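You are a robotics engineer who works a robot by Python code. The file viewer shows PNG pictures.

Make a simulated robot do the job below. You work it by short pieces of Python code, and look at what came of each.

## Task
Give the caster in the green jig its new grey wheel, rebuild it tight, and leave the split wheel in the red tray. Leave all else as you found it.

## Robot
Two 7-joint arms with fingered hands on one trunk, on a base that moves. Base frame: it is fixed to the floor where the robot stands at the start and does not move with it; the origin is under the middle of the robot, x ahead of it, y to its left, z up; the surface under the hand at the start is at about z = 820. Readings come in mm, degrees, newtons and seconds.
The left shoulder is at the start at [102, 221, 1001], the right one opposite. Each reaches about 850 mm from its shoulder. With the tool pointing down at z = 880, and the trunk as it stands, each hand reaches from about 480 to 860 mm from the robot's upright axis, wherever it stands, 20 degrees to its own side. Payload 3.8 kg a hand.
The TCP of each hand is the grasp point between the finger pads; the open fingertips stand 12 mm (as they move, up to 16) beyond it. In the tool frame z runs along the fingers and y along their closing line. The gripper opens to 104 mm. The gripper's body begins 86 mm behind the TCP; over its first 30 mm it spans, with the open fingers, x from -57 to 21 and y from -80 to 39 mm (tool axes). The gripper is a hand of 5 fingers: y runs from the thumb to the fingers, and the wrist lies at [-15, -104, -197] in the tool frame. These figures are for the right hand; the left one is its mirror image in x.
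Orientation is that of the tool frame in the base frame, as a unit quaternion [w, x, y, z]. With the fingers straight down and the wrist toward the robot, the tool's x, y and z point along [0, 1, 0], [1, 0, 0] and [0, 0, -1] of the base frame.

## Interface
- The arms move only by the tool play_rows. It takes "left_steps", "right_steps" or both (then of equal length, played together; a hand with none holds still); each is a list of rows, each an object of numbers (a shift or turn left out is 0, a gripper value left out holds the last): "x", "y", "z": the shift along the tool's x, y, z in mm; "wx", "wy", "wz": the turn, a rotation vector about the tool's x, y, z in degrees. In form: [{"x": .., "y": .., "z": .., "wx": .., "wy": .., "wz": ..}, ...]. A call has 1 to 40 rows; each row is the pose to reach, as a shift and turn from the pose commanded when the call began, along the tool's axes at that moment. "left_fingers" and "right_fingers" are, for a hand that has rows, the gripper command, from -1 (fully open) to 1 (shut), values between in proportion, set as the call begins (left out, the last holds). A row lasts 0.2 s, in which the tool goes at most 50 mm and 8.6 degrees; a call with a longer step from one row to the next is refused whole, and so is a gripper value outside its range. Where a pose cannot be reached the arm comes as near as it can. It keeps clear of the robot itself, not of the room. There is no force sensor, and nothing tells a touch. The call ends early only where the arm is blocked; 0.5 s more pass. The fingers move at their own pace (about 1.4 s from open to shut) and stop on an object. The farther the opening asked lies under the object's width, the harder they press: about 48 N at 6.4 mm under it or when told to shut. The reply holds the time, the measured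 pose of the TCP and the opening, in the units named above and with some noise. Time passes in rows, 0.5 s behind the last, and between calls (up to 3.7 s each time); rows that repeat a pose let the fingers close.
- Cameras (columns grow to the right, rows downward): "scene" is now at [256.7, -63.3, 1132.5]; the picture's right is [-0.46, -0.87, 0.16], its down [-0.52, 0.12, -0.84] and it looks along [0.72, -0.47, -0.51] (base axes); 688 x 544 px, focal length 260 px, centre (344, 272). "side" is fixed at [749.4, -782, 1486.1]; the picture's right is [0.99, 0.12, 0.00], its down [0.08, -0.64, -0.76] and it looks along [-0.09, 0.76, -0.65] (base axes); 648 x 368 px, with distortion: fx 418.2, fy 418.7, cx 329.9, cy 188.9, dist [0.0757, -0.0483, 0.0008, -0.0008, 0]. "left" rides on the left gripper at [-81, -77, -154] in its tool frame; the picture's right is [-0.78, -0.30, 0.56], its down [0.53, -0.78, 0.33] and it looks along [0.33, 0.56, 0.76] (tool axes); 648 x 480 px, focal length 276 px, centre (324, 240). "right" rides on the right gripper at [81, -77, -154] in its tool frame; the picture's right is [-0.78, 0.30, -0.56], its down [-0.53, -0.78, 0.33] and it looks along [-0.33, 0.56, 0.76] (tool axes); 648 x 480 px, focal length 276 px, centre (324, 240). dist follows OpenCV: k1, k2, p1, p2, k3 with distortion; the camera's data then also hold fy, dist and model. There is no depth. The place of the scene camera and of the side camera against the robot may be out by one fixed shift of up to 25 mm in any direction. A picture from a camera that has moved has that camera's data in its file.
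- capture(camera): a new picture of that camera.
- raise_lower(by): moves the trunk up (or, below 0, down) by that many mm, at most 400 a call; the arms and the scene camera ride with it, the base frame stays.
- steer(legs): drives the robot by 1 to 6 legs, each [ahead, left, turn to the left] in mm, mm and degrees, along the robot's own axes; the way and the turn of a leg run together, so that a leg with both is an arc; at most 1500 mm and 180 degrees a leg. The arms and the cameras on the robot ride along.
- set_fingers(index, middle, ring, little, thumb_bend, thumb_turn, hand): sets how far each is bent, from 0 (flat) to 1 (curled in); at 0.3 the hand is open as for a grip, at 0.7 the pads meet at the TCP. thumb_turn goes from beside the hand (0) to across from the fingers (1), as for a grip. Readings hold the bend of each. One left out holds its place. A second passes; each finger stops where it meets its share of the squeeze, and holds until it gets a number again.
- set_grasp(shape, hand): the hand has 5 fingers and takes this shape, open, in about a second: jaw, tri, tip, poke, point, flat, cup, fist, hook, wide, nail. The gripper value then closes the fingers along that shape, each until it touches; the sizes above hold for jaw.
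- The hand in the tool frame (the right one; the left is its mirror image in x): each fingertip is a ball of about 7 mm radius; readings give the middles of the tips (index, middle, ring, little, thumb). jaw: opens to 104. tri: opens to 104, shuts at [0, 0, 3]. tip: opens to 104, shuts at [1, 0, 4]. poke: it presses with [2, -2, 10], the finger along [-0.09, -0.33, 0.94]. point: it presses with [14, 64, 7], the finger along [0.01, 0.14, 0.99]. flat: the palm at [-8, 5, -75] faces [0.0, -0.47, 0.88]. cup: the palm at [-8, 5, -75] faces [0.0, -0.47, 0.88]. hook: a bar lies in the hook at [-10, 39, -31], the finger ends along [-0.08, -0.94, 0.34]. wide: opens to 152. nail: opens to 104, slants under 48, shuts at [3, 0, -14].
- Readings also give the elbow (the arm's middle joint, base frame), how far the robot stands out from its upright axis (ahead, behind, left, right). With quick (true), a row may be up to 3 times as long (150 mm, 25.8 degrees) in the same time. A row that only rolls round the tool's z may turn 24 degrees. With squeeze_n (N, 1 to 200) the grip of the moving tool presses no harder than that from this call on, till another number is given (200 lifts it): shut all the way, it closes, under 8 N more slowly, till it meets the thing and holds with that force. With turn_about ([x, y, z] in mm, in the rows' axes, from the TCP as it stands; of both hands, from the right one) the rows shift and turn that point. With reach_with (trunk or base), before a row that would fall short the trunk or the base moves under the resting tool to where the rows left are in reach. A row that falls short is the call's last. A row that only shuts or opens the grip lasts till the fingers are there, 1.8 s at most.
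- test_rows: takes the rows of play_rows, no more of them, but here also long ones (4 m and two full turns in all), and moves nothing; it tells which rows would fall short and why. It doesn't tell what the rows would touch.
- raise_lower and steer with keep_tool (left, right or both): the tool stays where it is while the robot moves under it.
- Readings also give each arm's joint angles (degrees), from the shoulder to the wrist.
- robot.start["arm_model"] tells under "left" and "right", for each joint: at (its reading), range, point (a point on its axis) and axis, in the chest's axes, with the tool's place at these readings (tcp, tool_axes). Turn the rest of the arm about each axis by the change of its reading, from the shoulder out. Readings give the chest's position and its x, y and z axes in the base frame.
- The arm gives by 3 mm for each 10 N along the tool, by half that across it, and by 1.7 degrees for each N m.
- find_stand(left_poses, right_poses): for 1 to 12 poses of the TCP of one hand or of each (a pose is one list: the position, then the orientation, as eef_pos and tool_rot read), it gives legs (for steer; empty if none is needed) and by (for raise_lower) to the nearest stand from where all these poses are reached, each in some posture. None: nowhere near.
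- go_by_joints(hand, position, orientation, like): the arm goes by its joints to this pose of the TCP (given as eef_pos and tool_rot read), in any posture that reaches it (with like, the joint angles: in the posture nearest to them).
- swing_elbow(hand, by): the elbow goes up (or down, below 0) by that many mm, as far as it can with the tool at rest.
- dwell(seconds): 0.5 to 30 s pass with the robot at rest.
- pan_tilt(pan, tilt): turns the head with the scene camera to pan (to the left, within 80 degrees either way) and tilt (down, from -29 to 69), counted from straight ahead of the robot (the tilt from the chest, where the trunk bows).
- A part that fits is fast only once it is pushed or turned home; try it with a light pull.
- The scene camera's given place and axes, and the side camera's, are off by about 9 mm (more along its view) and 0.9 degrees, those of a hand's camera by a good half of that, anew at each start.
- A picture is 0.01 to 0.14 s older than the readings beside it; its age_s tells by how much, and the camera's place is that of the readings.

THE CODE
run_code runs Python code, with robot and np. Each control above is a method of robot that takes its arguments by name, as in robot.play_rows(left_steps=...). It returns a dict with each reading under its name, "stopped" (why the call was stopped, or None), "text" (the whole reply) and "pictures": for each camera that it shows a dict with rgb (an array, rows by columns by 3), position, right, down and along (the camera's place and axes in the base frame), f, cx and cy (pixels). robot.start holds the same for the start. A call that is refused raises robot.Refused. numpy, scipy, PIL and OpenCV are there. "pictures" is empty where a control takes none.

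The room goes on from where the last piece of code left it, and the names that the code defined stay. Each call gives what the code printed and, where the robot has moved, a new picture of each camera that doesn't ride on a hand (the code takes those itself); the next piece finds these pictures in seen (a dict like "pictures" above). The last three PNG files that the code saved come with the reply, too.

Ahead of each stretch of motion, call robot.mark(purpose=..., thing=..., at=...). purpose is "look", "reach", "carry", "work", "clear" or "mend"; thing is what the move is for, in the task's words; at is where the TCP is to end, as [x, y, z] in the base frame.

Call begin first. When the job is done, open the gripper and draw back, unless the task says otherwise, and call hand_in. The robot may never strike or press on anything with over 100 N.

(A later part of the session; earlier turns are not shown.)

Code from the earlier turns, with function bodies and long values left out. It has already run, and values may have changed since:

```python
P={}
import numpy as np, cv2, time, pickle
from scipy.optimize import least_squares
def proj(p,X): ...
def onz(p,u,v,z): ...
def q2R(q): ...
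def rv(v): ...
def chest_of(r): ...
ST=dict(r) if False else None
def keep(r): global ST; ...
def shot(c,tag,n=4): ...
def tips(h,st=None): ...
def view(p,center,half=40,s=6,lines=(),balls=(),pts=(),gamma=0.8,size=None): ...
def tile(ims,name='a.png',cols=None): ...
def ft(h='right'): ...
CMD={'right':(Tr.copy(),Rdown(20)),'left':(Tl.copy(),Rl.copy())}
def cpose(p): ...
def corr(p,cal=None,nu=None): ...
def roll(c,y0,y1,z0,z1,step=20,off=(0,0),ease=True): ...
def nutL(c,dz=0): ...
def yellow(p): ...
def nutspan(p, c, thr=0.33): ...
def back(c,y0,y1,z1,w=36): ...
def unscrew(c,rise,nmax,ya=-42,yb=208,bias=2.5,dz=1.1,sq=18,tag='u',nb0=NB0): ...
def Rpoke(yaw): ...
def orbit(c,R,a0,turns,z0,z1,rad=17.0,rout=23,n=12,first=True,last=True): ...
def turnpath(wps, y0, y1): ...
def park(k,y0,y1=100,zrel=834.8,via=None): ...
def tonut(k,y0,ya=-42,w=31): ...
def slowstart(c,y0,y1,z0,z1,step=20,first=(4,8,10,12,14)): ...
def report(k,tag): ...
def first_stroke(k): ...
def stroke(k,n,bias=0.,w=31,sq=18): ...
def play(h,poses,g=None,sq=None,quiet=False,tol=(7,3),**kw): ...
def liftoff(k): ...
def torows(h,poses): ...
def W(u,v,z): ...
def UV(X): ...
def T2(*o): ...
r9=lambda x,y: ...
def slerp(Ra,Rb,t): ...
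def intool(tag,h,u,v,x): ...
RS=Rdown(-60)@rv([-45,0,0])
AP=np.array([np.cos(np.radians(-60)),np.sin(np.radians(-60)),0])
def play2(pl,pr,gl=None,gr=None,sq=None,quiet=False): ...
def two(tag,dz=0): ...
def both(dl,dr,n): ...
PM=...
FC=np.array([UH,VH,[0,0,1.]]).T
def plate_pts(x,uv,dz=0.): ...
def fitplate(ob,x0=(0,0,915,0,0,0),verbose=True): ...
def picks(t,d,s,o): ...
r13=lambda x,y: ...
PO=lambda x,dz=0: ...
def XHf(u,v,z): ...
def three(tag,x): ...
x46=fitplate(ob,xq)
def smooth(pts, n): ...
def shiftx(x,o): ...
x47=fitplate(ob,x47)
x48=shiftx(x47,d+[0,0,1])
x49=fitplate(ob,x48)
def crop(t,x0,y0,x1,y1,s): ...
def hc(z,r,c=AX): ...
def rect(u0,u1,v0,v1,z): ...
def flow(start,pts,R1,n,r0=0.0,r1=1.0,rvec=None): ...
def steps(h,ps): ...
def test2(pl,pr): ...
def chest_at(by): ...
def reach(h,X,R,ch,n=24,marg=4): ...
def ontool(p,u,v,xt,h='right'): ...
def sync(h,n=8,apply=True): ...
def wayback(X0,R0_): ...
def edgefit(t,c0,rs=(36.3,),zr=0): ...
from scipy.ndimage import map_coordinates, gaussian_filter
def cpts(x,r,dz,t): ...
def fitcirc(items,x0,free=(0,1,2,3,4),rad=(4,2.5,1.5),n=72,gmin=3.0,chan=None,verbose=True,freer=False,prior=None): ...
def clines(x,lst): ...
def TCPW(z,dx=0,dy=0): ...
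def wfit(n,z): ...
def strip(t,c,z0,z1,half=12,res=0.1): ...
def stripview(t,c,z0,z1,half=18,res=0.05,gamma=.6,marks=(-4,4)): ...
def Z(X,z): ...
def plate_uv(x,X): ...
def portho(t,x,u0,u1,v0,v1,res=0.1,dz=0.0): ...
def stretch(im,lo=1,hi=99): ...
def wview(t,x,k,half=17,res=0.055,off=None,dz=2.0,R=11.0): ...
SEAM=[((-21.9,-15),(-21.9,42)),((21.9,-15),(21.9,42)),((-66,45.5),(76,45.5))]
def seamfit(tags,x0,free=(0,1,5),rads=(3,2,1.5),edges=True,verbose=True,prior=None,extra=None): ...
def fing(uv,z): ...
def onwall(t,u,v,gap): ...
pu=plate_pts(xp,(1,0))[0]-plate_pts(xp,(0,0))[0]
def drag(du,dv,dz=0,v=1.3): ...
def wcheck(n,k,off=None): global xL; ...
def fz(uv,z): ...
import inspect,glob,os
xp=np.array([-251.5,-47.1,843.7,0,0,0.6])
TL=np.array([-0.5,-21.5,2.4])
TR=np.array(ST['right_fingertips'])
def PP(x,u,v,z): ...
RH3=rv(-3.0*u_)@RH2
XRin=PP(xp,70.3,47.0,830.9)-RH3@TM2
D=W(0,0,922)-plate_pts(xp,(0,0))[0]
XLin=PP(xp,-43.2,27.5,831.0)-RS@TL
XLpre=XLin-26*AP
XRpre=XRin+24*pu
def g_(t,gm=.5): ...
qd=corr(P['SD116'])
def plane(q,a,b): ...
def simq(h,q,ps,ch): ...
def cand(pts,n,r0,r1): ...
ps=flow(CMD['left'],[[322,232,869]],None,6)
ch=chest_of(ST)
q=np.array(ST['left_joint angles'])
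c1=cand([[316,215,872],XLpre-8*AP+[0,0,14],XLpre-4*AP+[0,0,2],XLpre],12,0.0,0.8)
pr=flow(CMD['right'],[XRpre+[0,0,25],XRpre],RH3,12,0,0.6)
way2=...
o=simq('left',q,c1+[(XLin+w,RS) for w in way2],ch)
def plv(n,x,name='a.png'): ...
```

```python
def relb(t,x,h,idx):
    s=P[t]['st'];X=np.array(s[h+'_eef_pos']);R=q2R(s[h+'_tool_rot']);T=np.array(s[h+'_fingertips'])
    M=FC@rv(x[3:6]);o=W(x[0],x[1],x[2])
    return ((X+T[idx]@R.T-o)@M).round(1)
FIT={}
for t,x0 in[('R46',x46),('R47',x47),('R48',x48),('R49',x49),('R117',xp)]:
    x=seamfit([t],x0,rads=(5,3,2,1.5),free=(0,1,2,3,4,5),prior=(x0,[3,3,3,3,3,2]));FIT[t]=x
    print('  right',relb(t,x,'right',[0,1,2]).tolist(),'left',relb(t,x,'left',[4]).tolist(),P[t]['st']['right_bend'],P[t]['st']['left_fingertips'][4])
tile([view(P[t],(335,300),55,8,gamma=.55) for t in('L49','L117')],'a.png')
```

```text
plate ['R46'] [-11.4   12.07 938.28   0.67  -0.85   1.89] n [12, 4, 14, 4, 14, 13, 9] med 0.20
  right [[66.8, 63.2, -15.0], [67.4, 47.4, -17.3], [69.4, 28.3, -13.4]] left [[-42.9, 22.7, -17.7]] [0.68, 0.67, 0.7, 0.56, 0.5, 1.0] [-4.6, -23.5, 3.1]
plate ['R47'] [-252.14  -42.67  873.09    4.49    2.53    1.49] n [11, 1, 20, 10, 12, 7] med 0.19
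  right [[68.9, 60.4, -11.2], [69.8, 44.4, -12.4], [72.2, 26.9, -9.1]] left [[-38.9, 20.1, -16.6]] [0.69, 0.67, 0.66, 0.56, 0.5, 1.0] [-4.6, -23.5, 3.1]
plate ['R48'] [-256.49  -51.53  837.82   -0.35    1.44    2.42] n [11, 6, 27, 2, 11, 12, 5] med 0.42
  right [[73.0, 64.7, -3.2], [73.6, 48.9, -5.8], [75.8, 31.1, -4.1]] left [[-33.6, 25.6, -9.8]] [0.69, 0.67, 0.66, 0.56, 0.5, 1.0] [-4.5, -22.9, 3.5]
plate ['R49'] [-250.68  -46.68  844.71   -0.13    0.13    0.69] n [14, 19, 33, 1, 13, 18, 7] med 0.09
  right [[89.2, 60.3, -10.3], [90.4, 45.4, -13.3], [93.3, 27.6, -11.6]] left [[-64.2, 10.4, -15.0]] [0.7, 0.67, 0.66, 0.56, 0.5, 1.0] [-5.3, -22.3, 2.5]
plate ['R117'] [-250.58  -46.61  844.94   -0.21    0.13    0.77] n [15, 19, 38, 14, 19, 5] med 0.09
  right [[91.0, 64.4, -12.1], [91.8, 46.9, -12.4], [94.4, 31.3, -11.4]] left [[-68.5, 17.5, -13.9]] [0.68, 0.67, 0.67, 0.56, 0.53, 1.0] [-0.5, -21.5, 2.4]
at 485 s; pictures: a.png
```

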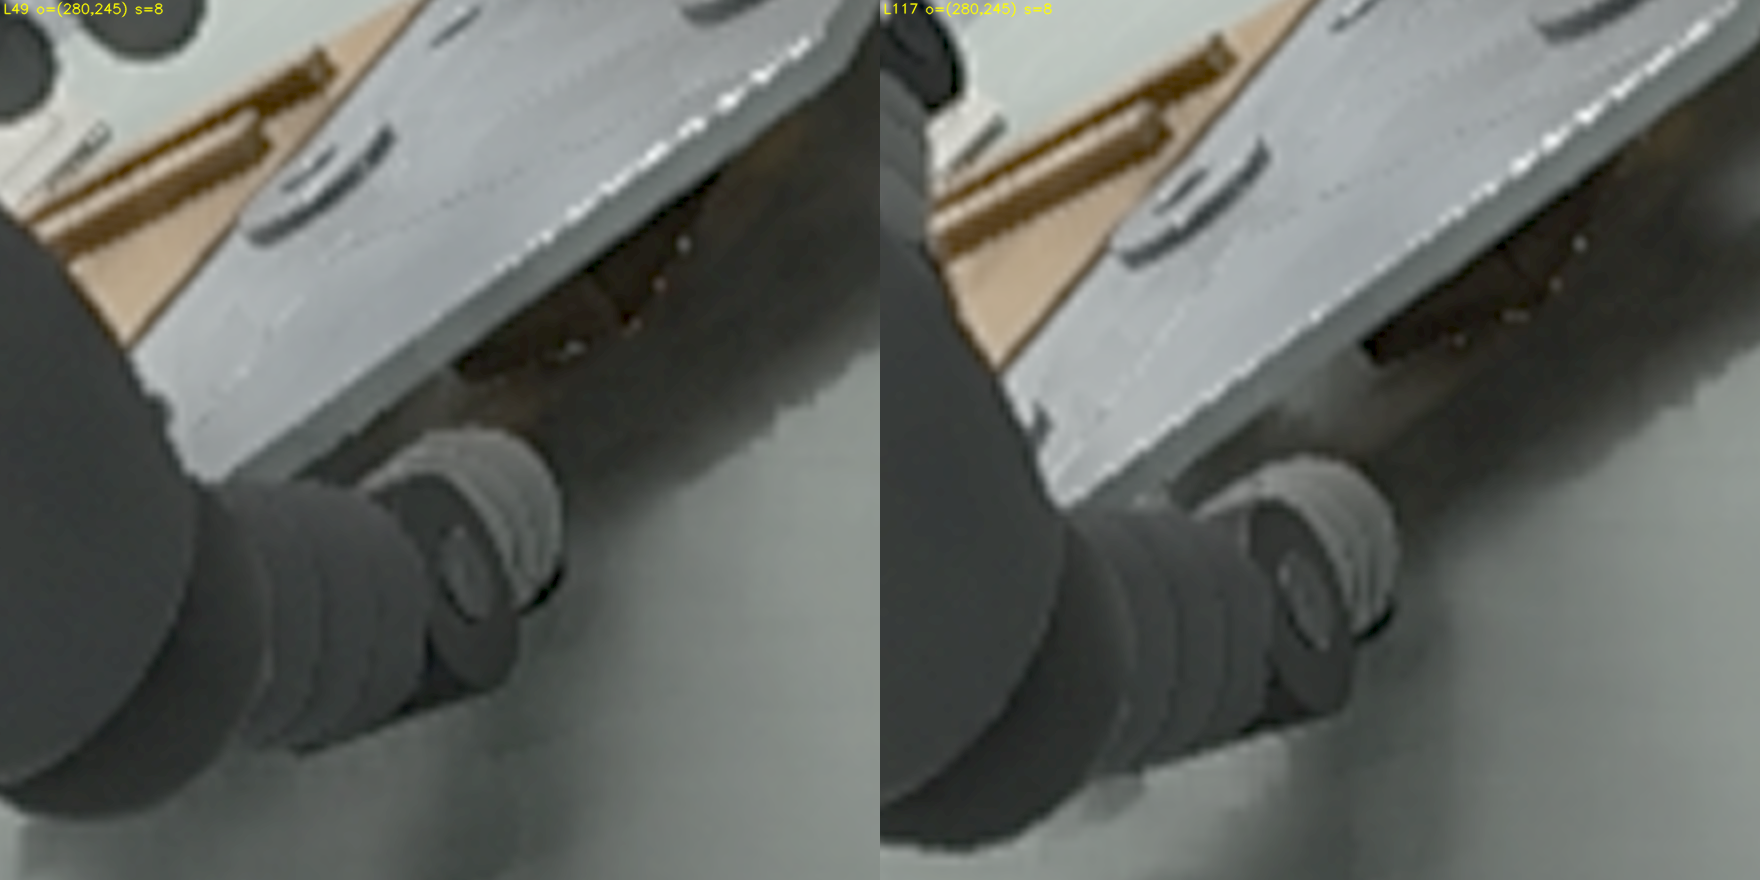

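```python
XLin=XLin+[0,0,-0.7];XRin=XRin+[0,0,-0.8]+1.5*pu
a=smooth([CMD['left'][0],XLin-18*AP,XLin],9);b=smooth([CMD['right'][0],XRin+16*pu,XRin],9)
robot.mark(purpose='reach',thing='side plate of the caster',at=XRin.round(1).tolist())
play2([(p,RS) for p in a],[(p,RH3) for p in b])
def pfit(n,x0,pr=(3,3,3,2,2,2),rads=(4,2.5,1.5)):
    shot('left','L'+n,6);shot('right','R'+n,6)
    x=seamfit(['R'+n],x0,rads=rads,free=(0,1,2,3,4,5),prior=(np.array(x0,float),pr));FIT['R'+n]=x
    print('  right',relb('R'+n,x,'right',[0,1,2]).tolist(),'left',relb('R'+n,x,'left',[4]).tolist(),ST['right_bend'],ST['left_bend'][4],ST['left_fingertips'][4])
    return x
x118=pfit('118',FIT['R117']);plv('118',x118)
```

```text
left t 487.0 [318.6 183.2 846.3] err [ 0.85  0.1  -0.9 ] [ 0.22 -0.05  0.03] w 85.7
right t 487.0 [356.7  93.5 840.1] err [-0.38  1.38  0.69] [ 0.44 -0.24  0.02] w 35.8
plate ['R118'] [-250.6   -44.97  845.38   -0.15    1.5    -0.37] n [11, 2, 35, 1, 6, 18, 6] med 0.12
  right [[66.5, 63.4, -12.5], [68.9, 47.7, -13.0], [71.8, 30.4, -11.7]] left [[-43.5, 27.0, -17.2]] [0.68, 0.67, 0.66, 0.56, 0.53, 1.0] 0.61 [0.6, -20.8, 3.4]
at 488 s; pictures: scene, side, a.png
```

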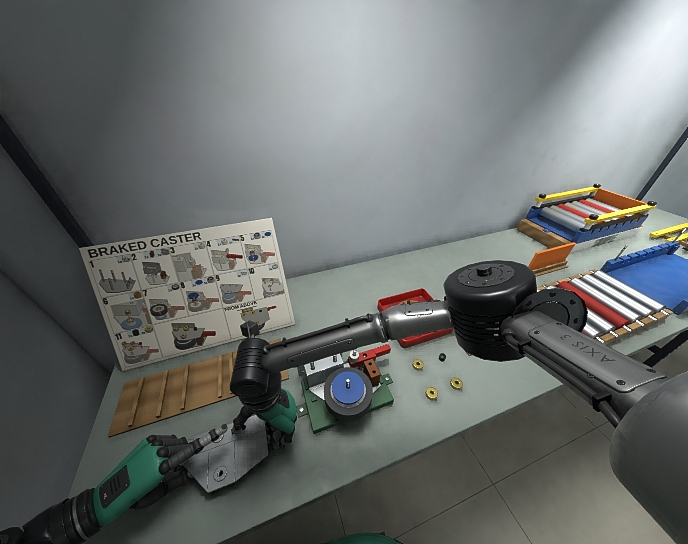

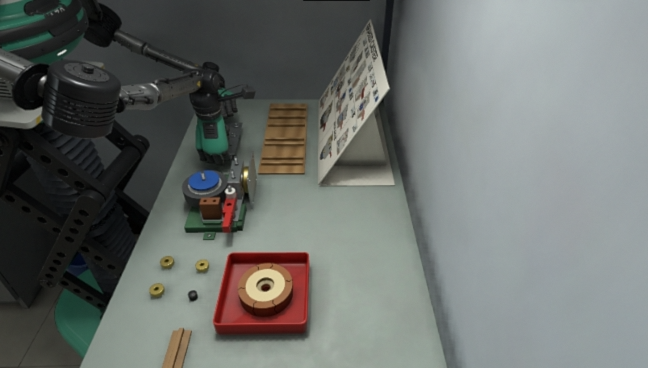

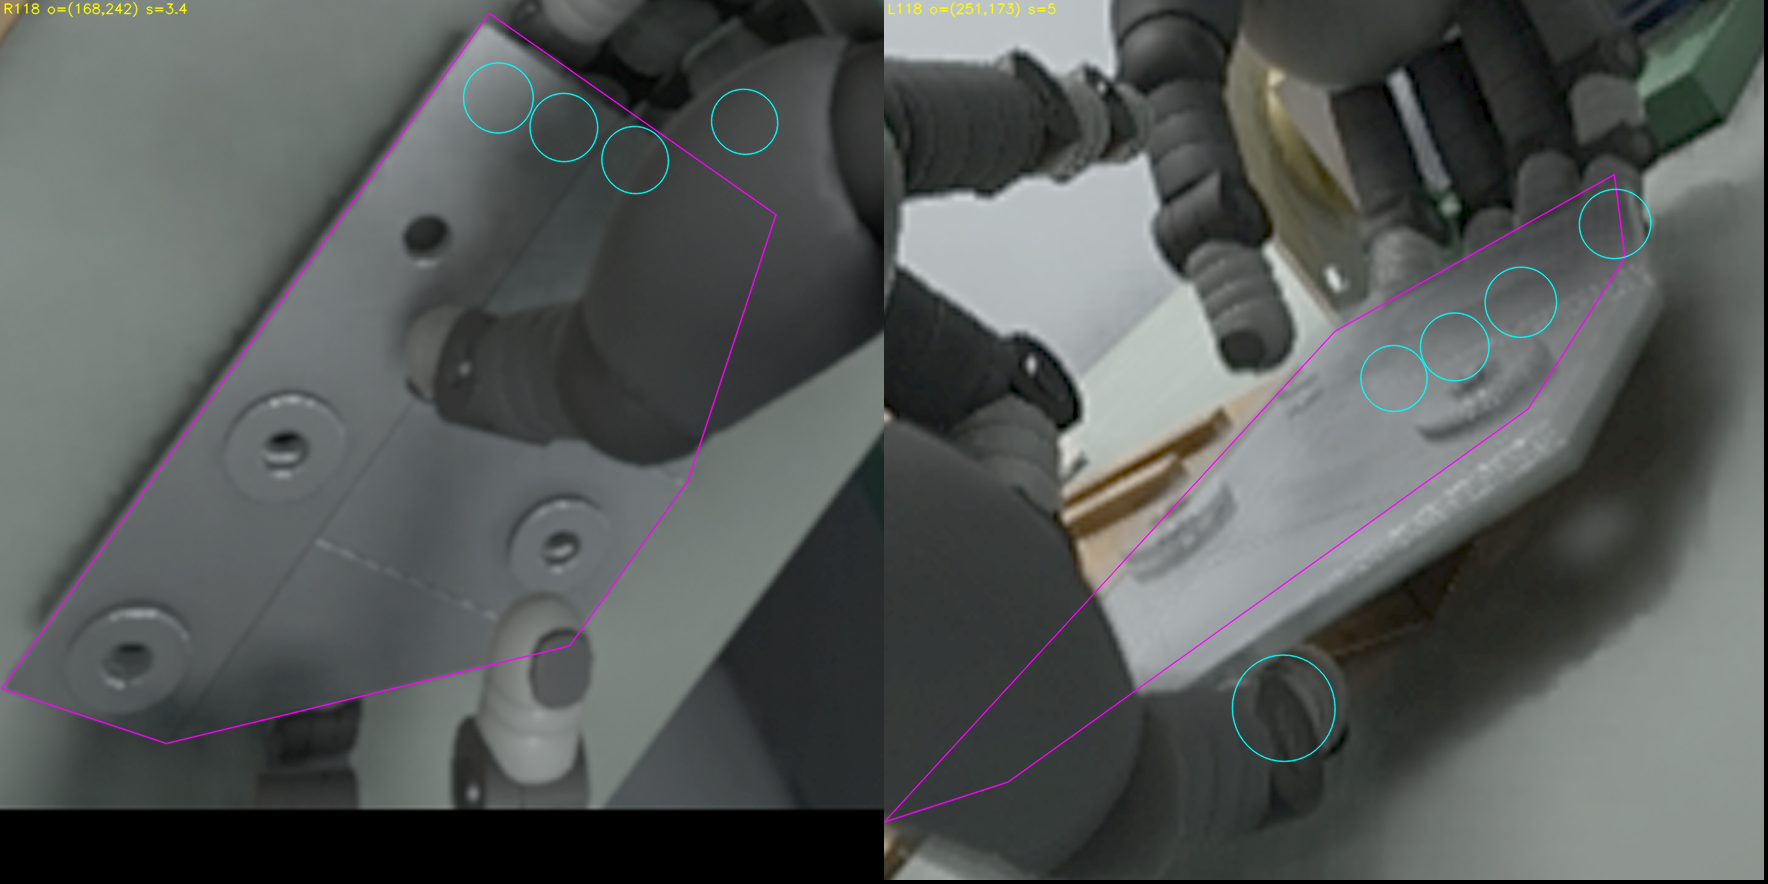

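```python
fr=[]
for i in range(4):
    r=robot.capture(camera='left');fr.append(r['pictures']['left']['rgb']);print(r['text'][:200].replace('\n',' '))
print([np.abs(fr[i].astype(float)-fr[0]).mean().round(2) for i in range(4)])
x119=pfit('119',x118,pr=(3,3,3,4,4,3),rads=(6,4,2.5,1.5));plv('119',x119)
tile([wview('R119',x119,k,half=19,res=0.06,dz=2.4) for k in('hA','hB','hC')],'b.png')
```

```text
taken
taken
taken
taken
[np.float64(0.0), np.float64(4.45), np.float64(8.93), np.float64(2.09)]
plate ['R119'] [-250.55  -44.94  845.39   -0.1     1.53   -0.39] n [11, 1, 35, 1, 6, 18, 6] med 0.08
  right [[66.4, 63.4, -12.5], [68.9, 47.7, -13.0], [71.7, 30.4, -11.7]] left [[-43.5, 27.0, -17.3]] [0.68, 0.67, 0.66, 0.56, 0.53, 1.0] 0.61 [0.6, -20.8, 3.4]
at 488 s; pictures: a.png, b.png
```

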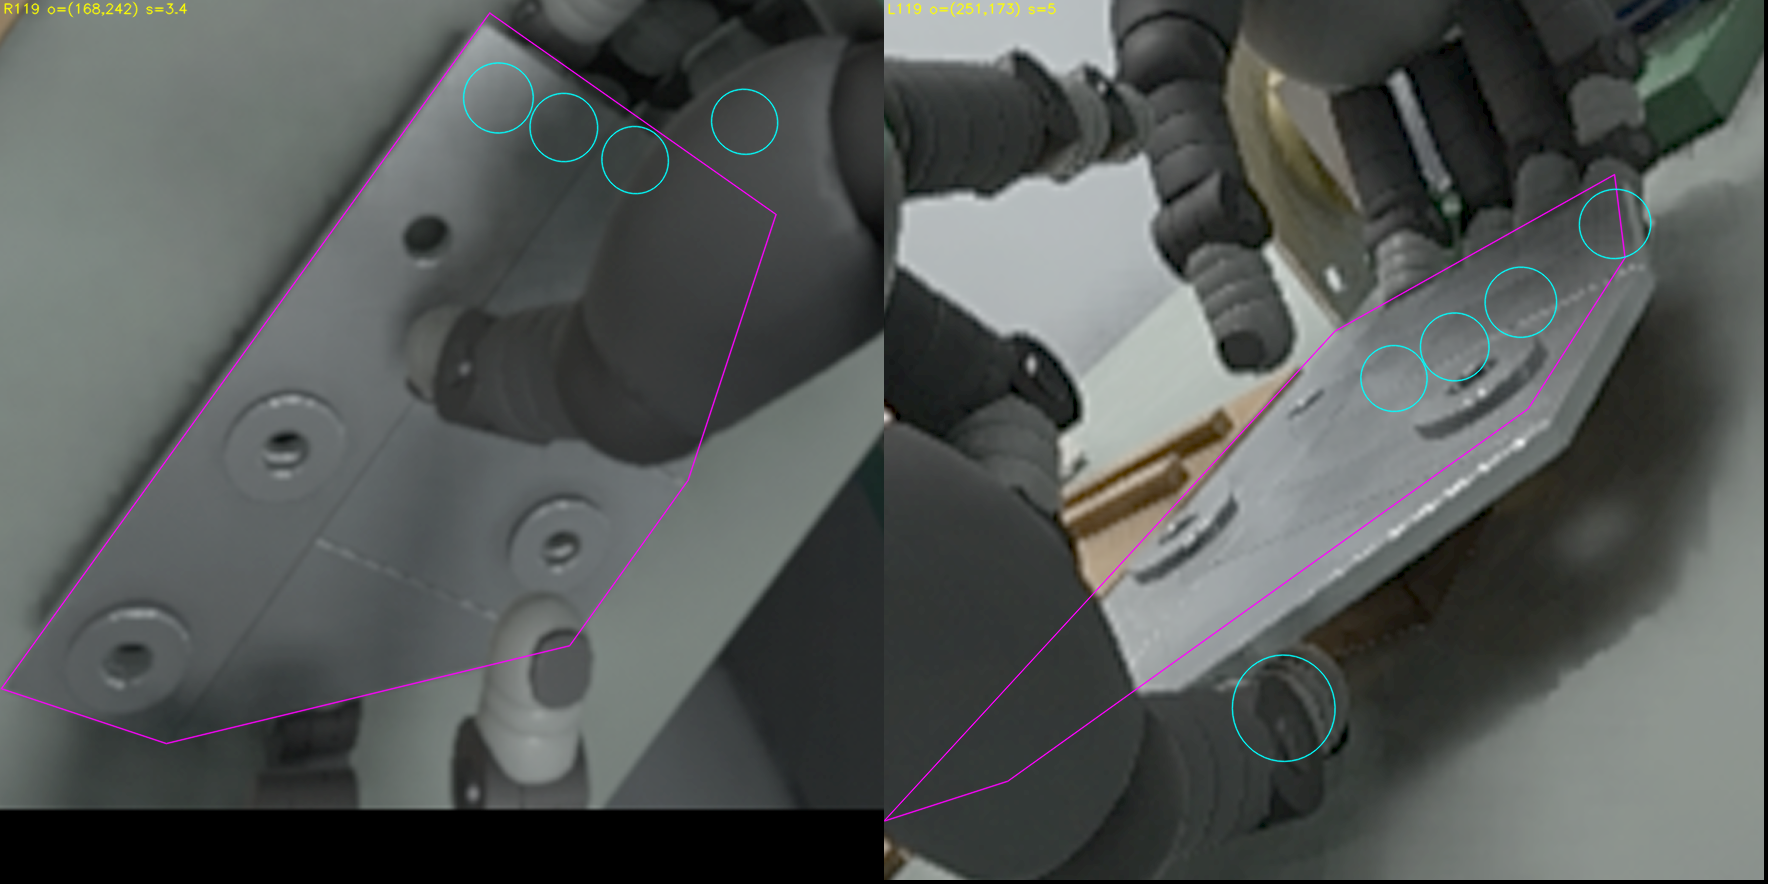

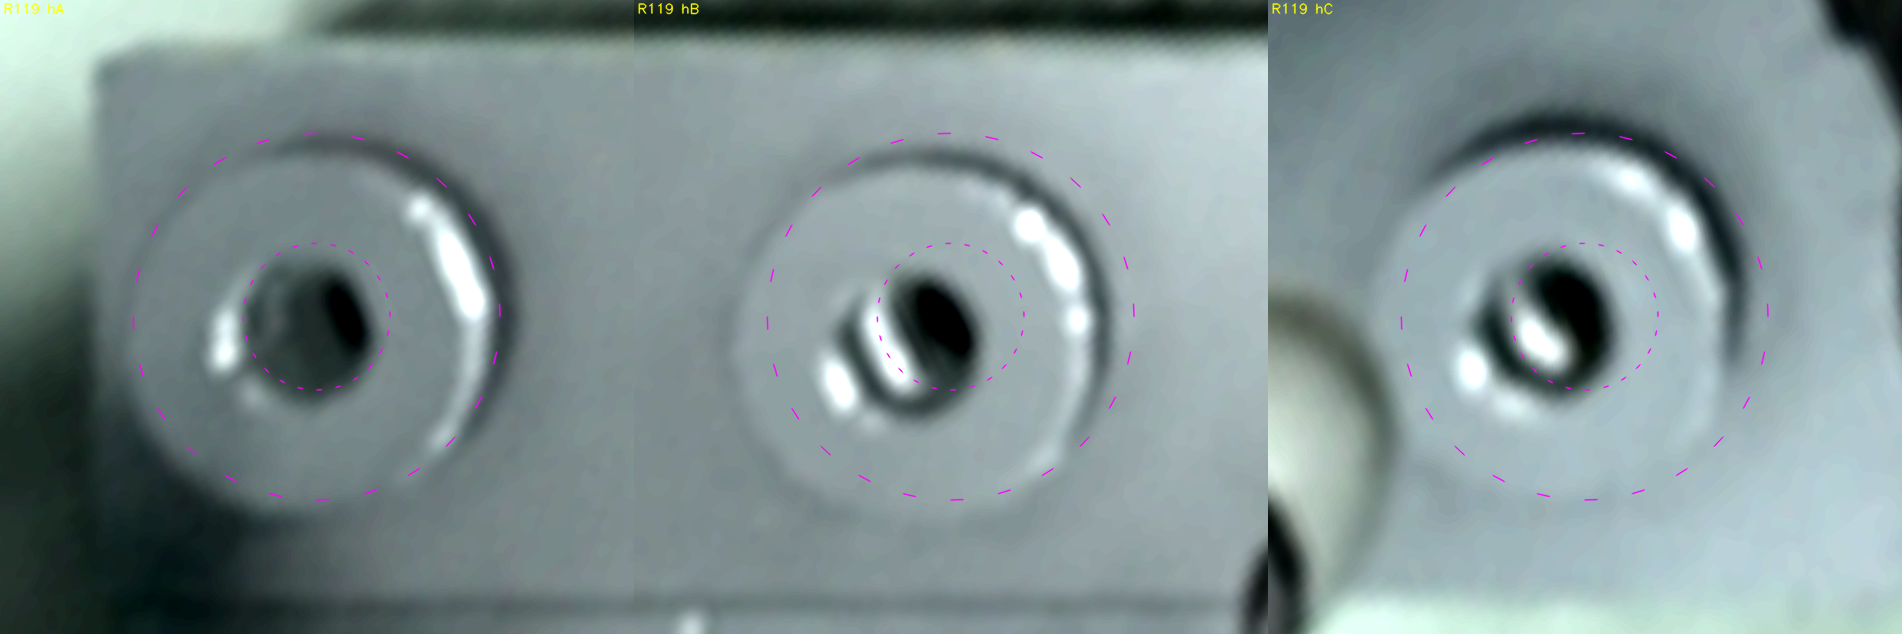

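```python
fr=[]
for i in range(6):
    r=robot.capture(camera='left');p=r['pictures']['left'];fr.append(p['rgb']);print(p['age_s'],p['rgb'].mean().round(1),end='; ')
tile([cv2.resize((255*(f[190:350,270:430]/255.)**.55).astype(np.uint8),None,fx=4,fy=4,interpolation=cv2.INTER_CUBIC) for f in fr],'a.png',cols=3)
tile([view(P['R119'],(290,340),(140,130),6,gamma=.7)],'b.png')
```

```text
0.072 78.7; 0.072 75.5; 0.072 81.7; 0.072 80.4; 0.072 82.1; 0.072 76.6;
at 488 s; pictures: a.png, b.png
```

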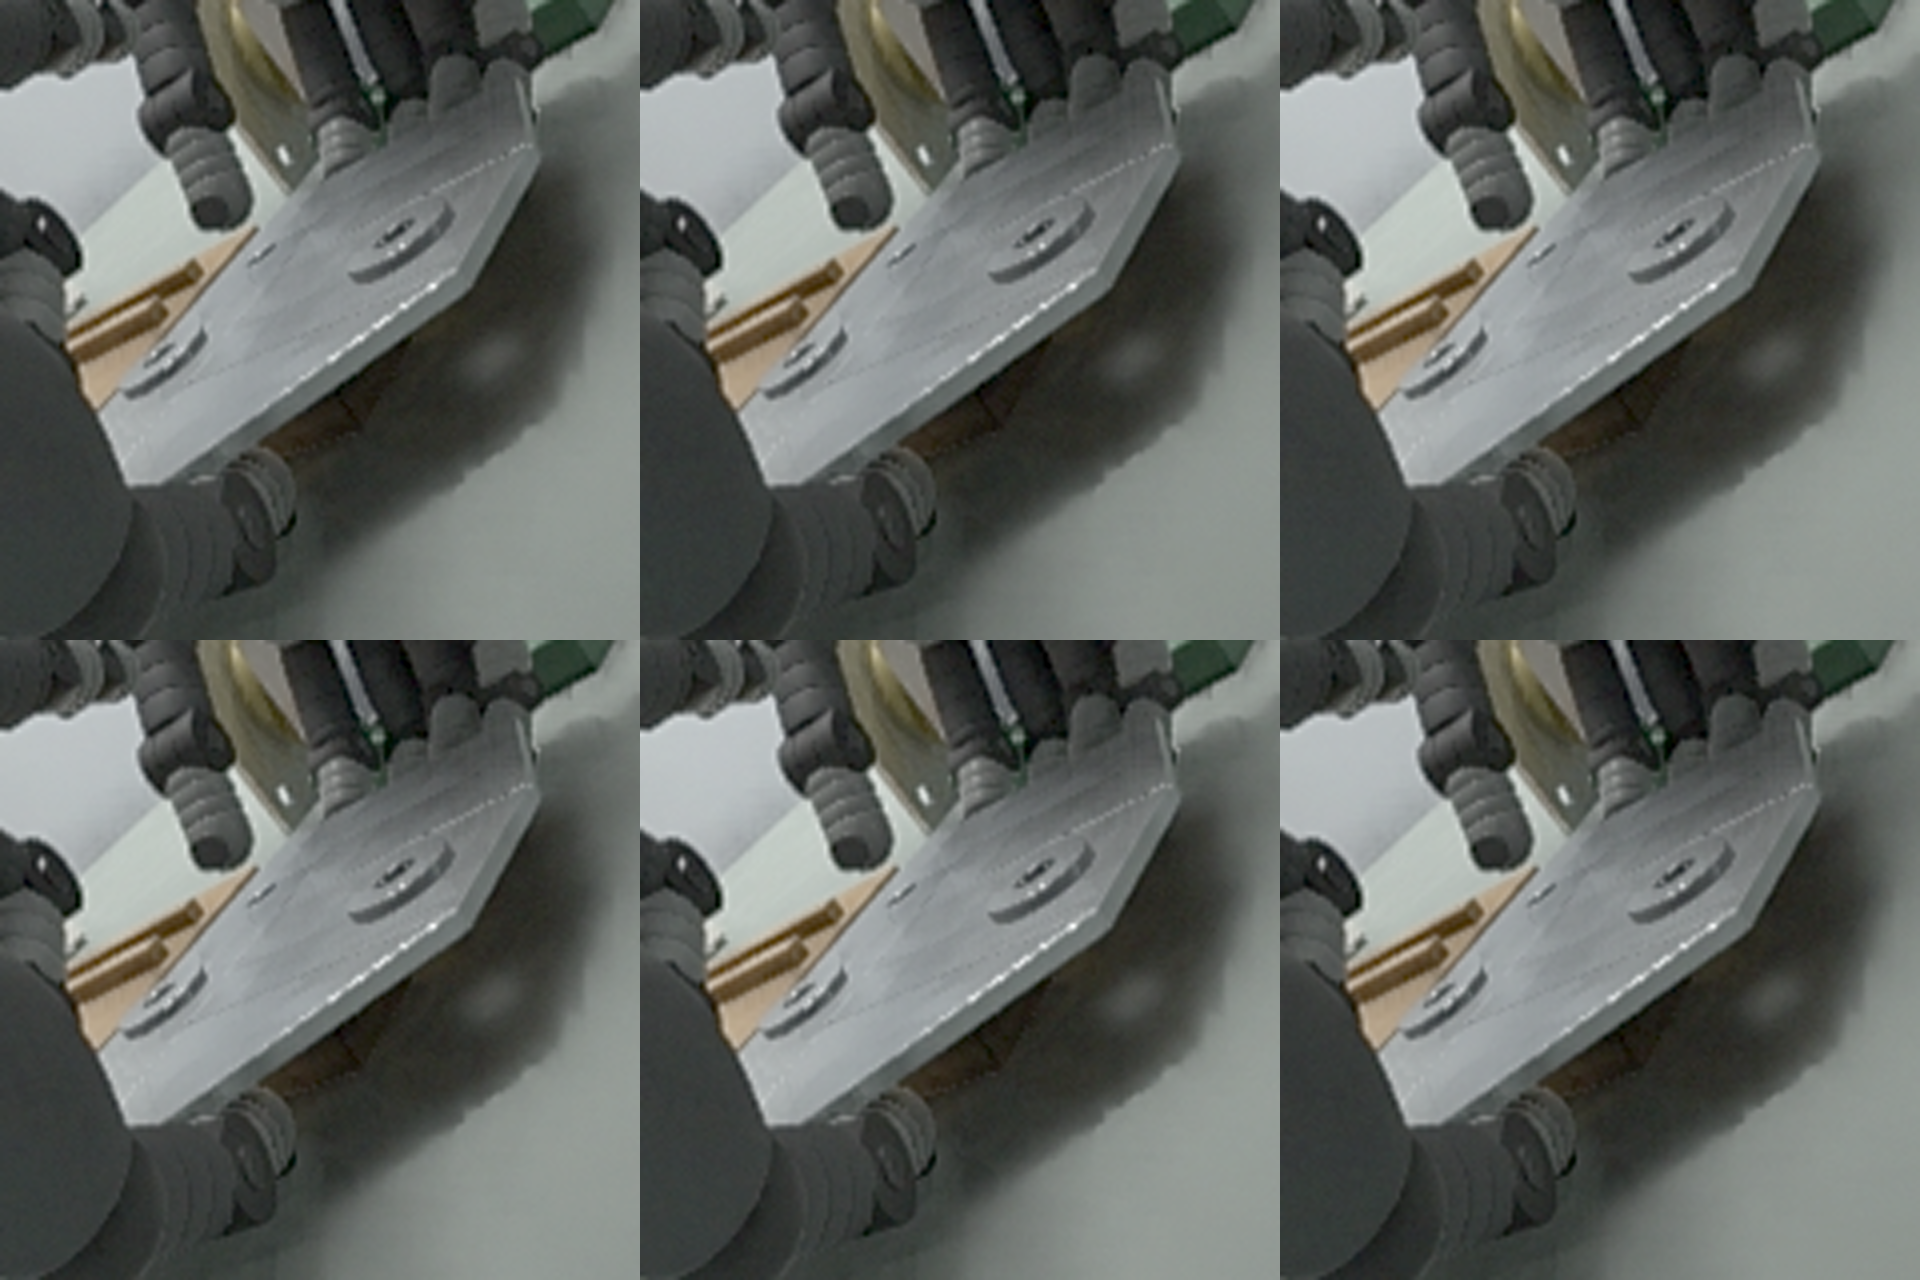

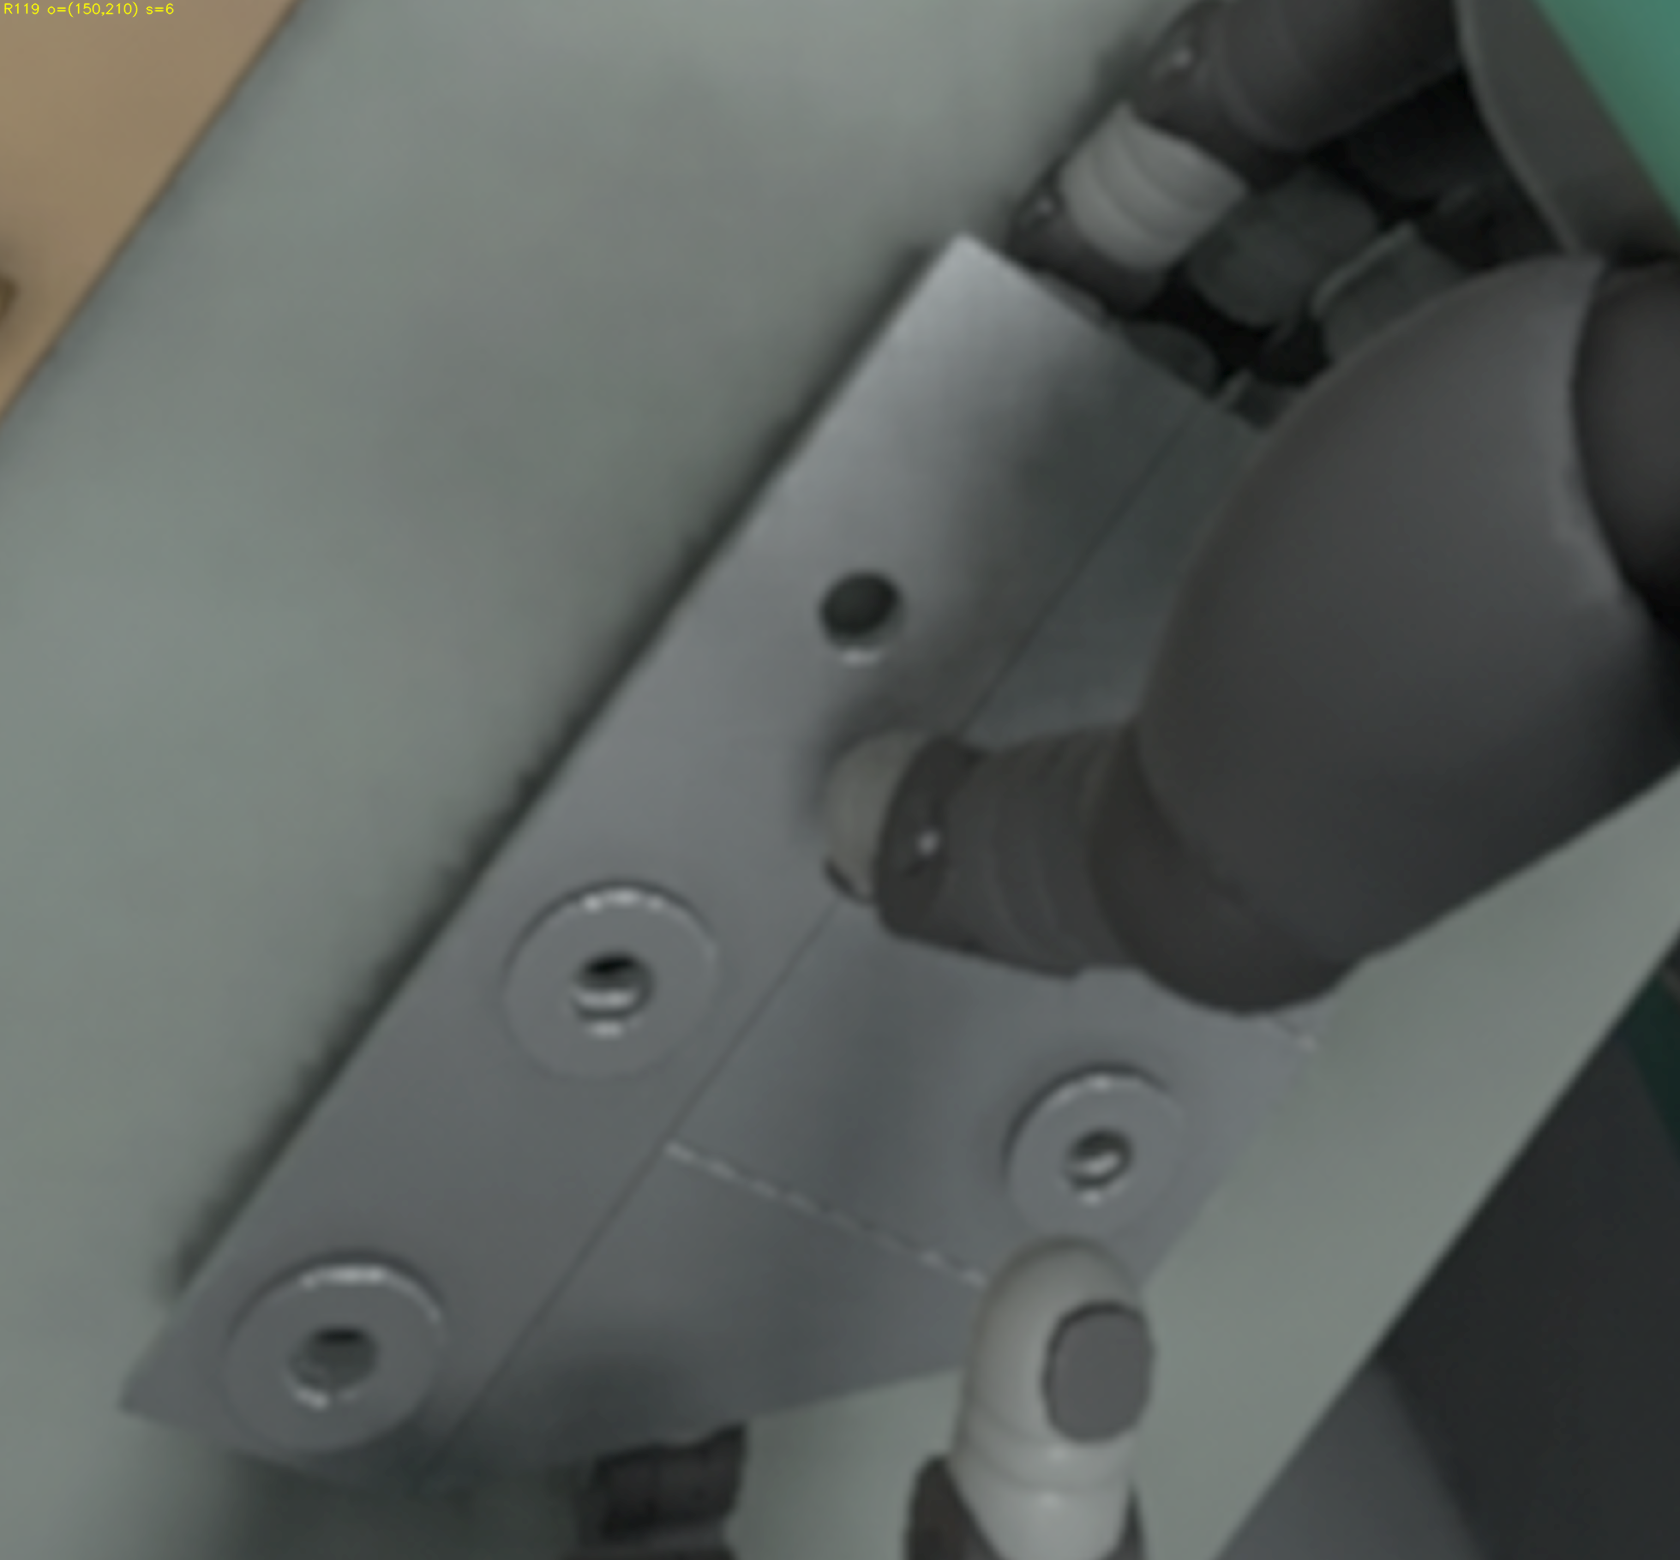

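```python
def pfit2(tags,x0,rads=(3,2,1.5),prior=None,verbose=True,nsig=(0.7,0.12),nu0=None,lw=1.0):
    """plate pose + free shift of the left camera; silhouette edges (top if facing away, bottom if facing camera), seams, hole D"""
    x=np.r_[np.array(x0,float),np.zeros(3) if nu0 is None else nu0]
    G={t:gaussian_filter(P[t]['rgb'].astype(float).mean(2),0.5) for t in tags};Q={t:corr(P[t]) for t in tags}
    ks=('FL','FR','NR','N1','N2','PL');segs=[(a,b,'s') for a,b in SEAM]+[(PM[a],PM[b],'e') for a,b in zip(ks,ks[1:]+ks[:1])]
    pp_=lambda z,t,uv,dz:proj(Q[t],plate_pts(z,uv,dz)+(z[6:9] if P[t]['cam']=='left' else 0))
    for R_ in rads:
        E=[]
        for t in tags:
            for a,b,kind in segs:
                a,b=np.array(a,float),np.array(b,float);L=np.linalg.norm(b-a);uv=a+(b-a)*np.linspace(.08,.92,int(L/3))[:,None];dzs=[0.]
                if kind=='s' and P[t]['cam']=='left':continue
                if kind=='e':
                    out=np.array([-(b-a)[1],(b-a)[0]])/L;m=plate_pts(x,(a+b)/2)[0];o3=plate_pts(x,(a+b)/2+out)[0]-m
                    if o3@(Q[t]['position']-m)>0: dzs=[-4.] if P[t]['cam']=='left' else [0.]
                for dz in dzs:
                    p=pp_(x,t,uv,dz);tg=pp_(x,t,uv+(b-a)/L,dz)-p;nn=np.c_[tg[:,1],-tg[:,0]];nn/=np.linalg.norm(nn,axis=1)[:,None]
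                    s=np.arange(-R_-1.5,R_+1.51,.1);pp=p[:,None]+s[None,:,None]*nn[:,None];v=map_coordinates(G[t],[pp[...,1]-.5,pp[...,0]-.5],order=3,mode='nearest')
                    g=np.minimum(v[:,:-30],v[:,30:])-v[:,15:-15] if kind=='s' else np.abs(v[:,10:-20]-v[:,20:-10])
                    if kind=='s':
                        g=np.where(g>0,(v[:,:-30]+v[:,30:])/2-v[:,15:-15],g)
                        if a[0]==b[0]: g=np.maximum(g,v[:,15:-15]-np.maximum(v[:,:-30],v[:,30:]))
                    k=g.argmax(1);H,Wd=G[t].shape;ok=(g.max(1)>2.5)&(k>0)&(k<g.shape[1]-1)&(p[:,0]>3)&(p[:,0]<Wd-3)&(p[:,1]>3)&(p[:,1]<H-3)
                    if ok.sum():E.append((t,uv[ok],dz,(p+s[15:-15][k][:,None]*nn)[ok],nn[ok]))
        def f(z):
            r=[((pp_(z,t,uv,dz)-e)*nn).sum(1)*(lw if P[t]['cam']=='left' else 1) for t,uv,dz,e,nn in E]
            r=np.concatenate(r);r=np.sign(r)*0.3*np.sqrt(np.log1p((r/0.3)**2))
            o=[r,z[6:9]/3*0.3]
            if prior is not None:o.append((z[:6]-prior[0])/np.array(prior[1])*0.3)
            return np.concatenate(o)
        s=least_squares(f,x);x=s.x
    if verbose:print('plate',tags,x.round(2),'n',[len(e[1]) for e in E],'med %.2f'%np.median(np.abs(s.fun)))
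    return x
x1=fitplate(picks('R119',dict(FR=(962,235),FL=(122,1405),N1=(1318,1052),J1=(665,1148),hD=(860,612)),6,(150,210)),xp)
x2=fitplate(picks('R119',dict(FR=(962,235),FL=(122,1405),N1=(1318,1052),J1=(665,1148),hD=(860,612)),6,(150,210))+picks('L119',dict(N1=(530,148),N2=(458,270),NR=(518,62),FR=(320,175)),4,(270,190)),xp)
y119=pfit2(['R119','L119'],x2);y117=pfit2(['R117','L117'],xp);pfit2(['R119'],x1);pfit2(['R117'],xp)
def plv(n,y,name='a.png'):
    x=y[:6];c=plate_pts(x,(5,35))[0];o=y[6:9] if len(y)>6 else 0
    tile([view(P['R'+n],c,130,3.4,lines=[PO(x)],balls=tips('right')[:4],gamma=.7),view(P['L'+n],c,88,5,lines=[PO(x)+o,PO(x,-4)[2:6]+o],gamma=.55)],name)
plv('119',y119)
tile([wview('R119',y119[:6],k,half=19,res=0.06,dz=2.4) for k in('hA','hB','hC')],'b.png')
```

```text
plate [-252.54  -46.27  844.4    -0.94    0.88   -0.04] res [0.1 0.2 0.2 0.7 0.4]
plate [-252.8   -46.98  843.42   -0.51    1.19   -0.31] res [1.2 0.4 0.2 1.2 0.6 0.5 1.3 3.7 7.4]
plate ['R119', 'L119'] [-251.96  -45.29  844.61   -0.08    0.84   -0.04   -1.79   -0.08   -0.84] n [14, 5, 40, 31, 14, 1, 7, 17, 7, 31, 20, 16, 14, 19, 1] med 0.17
plate ['R117', 'L117'] [-250.21  -44.98  846.48    0.49   -0.28    0.66    0.09   -1.75   -4.52] n [19, 19, 40, 50, 13, 1, 14, 20, 36, 21, 18, 14, 26] med 0.24
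plate ['R119'] [-251.25  -43.71  847.02   -0.18   -0.88    0.3     0.      0.      0.  ] n [13, 7, 39, 50, 14, 1, 7, 16, 8] med 0.19
plate ['R117'] [-249.42  -44.42  847.79    0.71   -1.61    1.15    0.      0.      0.  ] n [19, 19, 40, 50, 15, 1, 14, 20, 3] med 0.19
at 488 s; pictures: a.png, b.png
```

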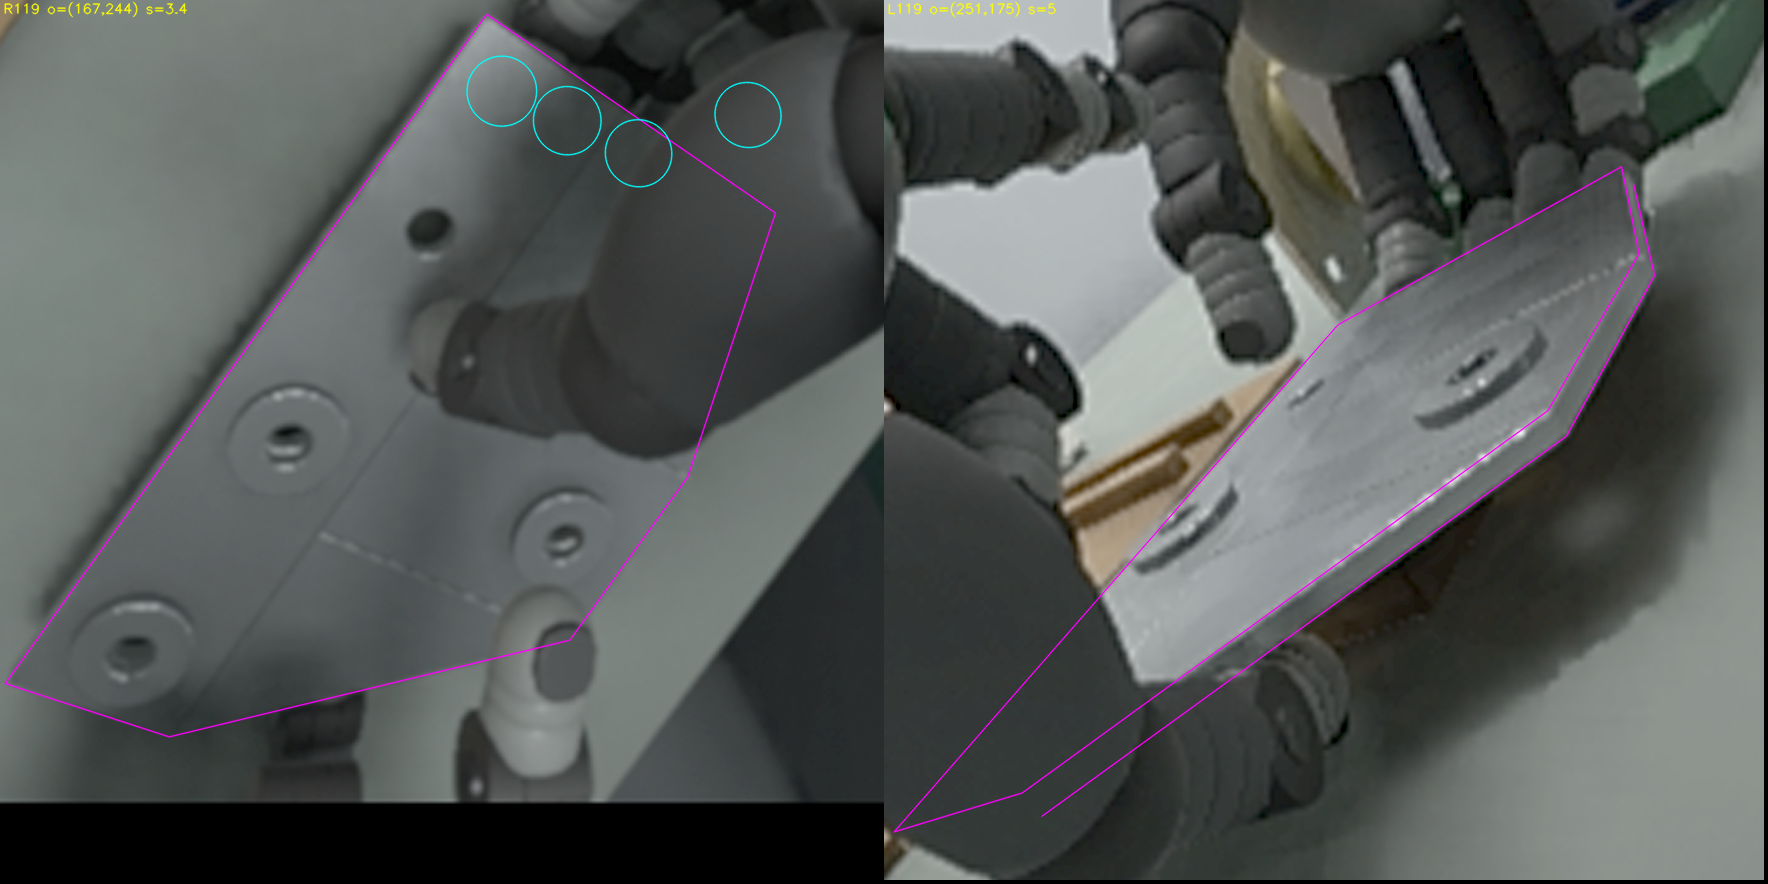

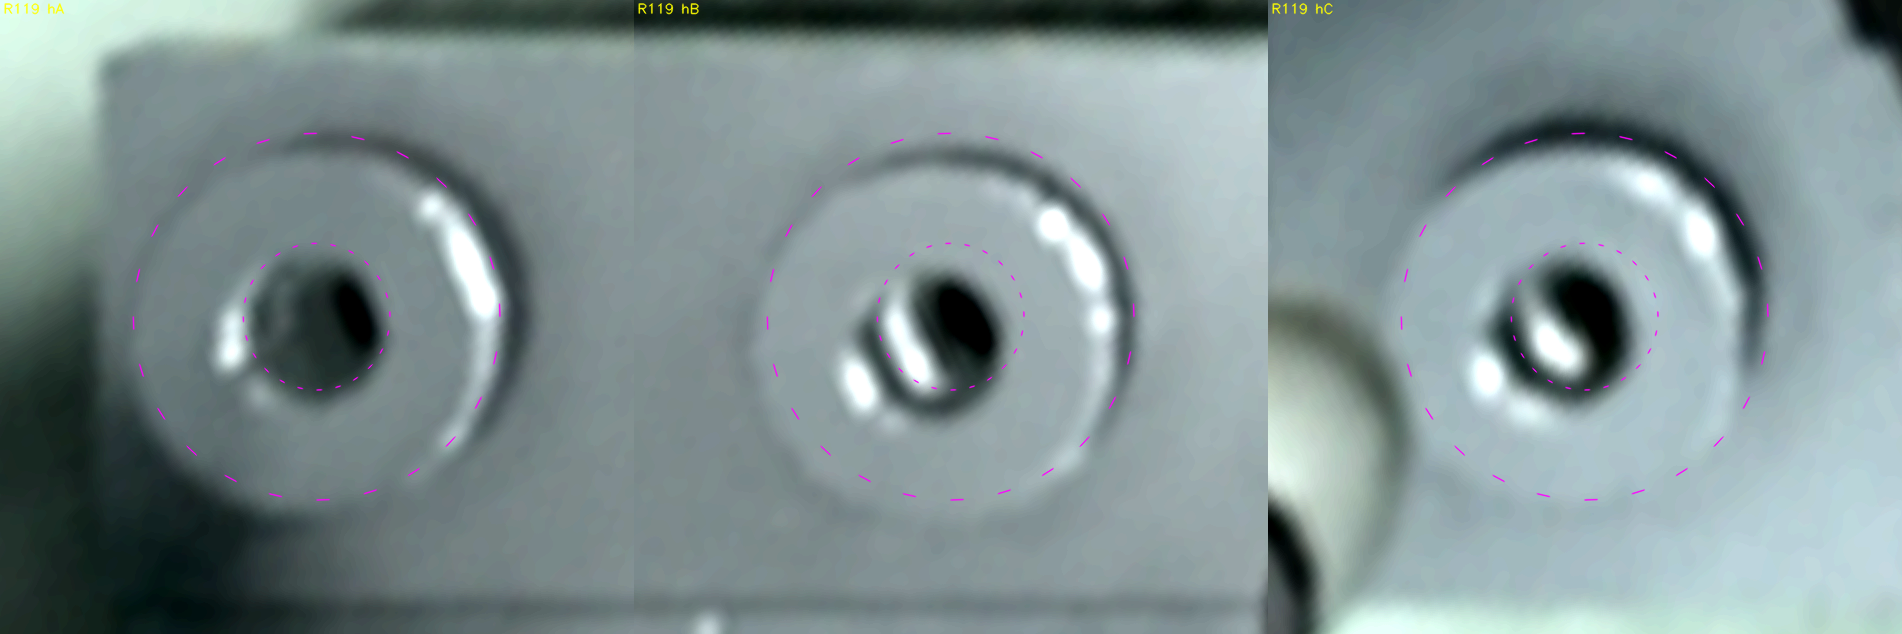

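```python
src=inspect.getsource(pfit2).replace("dzs=[-4.] if P[t]['cam']=='left' else [0.]","dzs=[-4.] if (P[t]['cam']=='left' or a[1]==b[1]) else [0.]");exec(src)
y119=pfit2(['R119','L119'],x1);pfit2(['R117','L117'],xp);pfit2(['R119'],x1);pfit2(['R117'],xp)
def shift2(offs):
    XL_,RL_=CMD['left'];XR_,RR_=CMD['right']
    play2([(XL_+o,RL_) for o in offs],[(XR_+o,RR_) for o in offs])
robot.mark(purpose='carry',thing='side plate with its washers, onto the studs',at=(XRin+D-[0,0,15]).round(1).tolist())
shift2([np.array([0,0,z]) for z in(0.6,1.6,3,5,7.3,9.5,11.2,12,12)])
def pfit(n,x0,rads=(4,2.5,1.5)):
    shot('right','R'+n,2);shot('right','R'+n,6);shot('left','L'+n,6)
    y=pfit2(['R'+n,'L'+n],x0[:6],rads=rads,nu0=x0[6:9] if len(x0)>6 else None);FIT[n]=y;x=y[:6]
    print('  right',relb('R'+n,x,'right',[0,1,2]).tolist(),'left',relb('R'+n,x,'left',[4]).tolist(),ST['right_bend'],ST['left_bend'][4],ST['left_fingertips'][4])
    plv(n,y);tile([wview('R'+n,x,k,half=16,res=0.07,dz=2.4 if k!='hD' else 0) for k in('hA','hB','hC','hD')],'b.png')
    return y
y=y119.copy();y[2]+=12
y120=pfit('120',y)
```

```text
plate ['R119', 'L119'] [-252.38  -45.72  844.01   -0.03    0.99   -0.22   -1.74    0.26   -0.06] n [14, 4, 39, 50, 14, 1, 7, 17, 6, 31, 20, 19, 14, 17, 2] med 0.15
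plate ['R117', 'L117'] [-252.23  -47.16  843.94   -0.02   -0.09    0.57    0.      0.33   -0.58] n [19, 19, 39, 50, 10, 1, 14, 19, 5, 35, 22, 18, 14, 25] med 0.17
plate ['R119'] [-252.54  -45.92  843.76   -0.3     1.35   -0.38    0.      0.      0.  ] n [14, 4, 39, 50, 14, 1, 8, 17, 6] med 0.13
plate ['R117'] [-252.27  -47.15  844.16   -0.26   -0.48    0.81    0.      0.      0.  ] n [19, 16, 38, 50, 5, 2, 14, 20, 5] med 0.15
left t 489.9 [318.1 182.7 859.2] err [ 0.35 -0.4   0.  ] [ 0.22 -0.05  0.03] w 80.7
right t 489.9 [358.   92.6 851. ] err [ 0.92  0.48 -0.41] [ 0.44 -0.24  0.02] w 27.7
plate ['R120', 'L120'] [-252.93  -44.43  855.52    1.96    2.06    1.64   -8.99    3.25    0.39] n [7, 8, 4, 12, 14, 1, 2, 8, 23, 15, 9, 6, 6, 3] med 0.34
  right [[67.0, 61.4, -5.9], [73.6, 43.5, -13.9], [76.4, 27.4, -10.4]] left [[-40.5, 27.2, -10.1]] [0.72, 0.67, 0.67, 0.56, 0.53, 1.0] 0.56 [1.0, -17.2, -1.0]
at 491 s; pictures: scene, side, a.png, b.png
```

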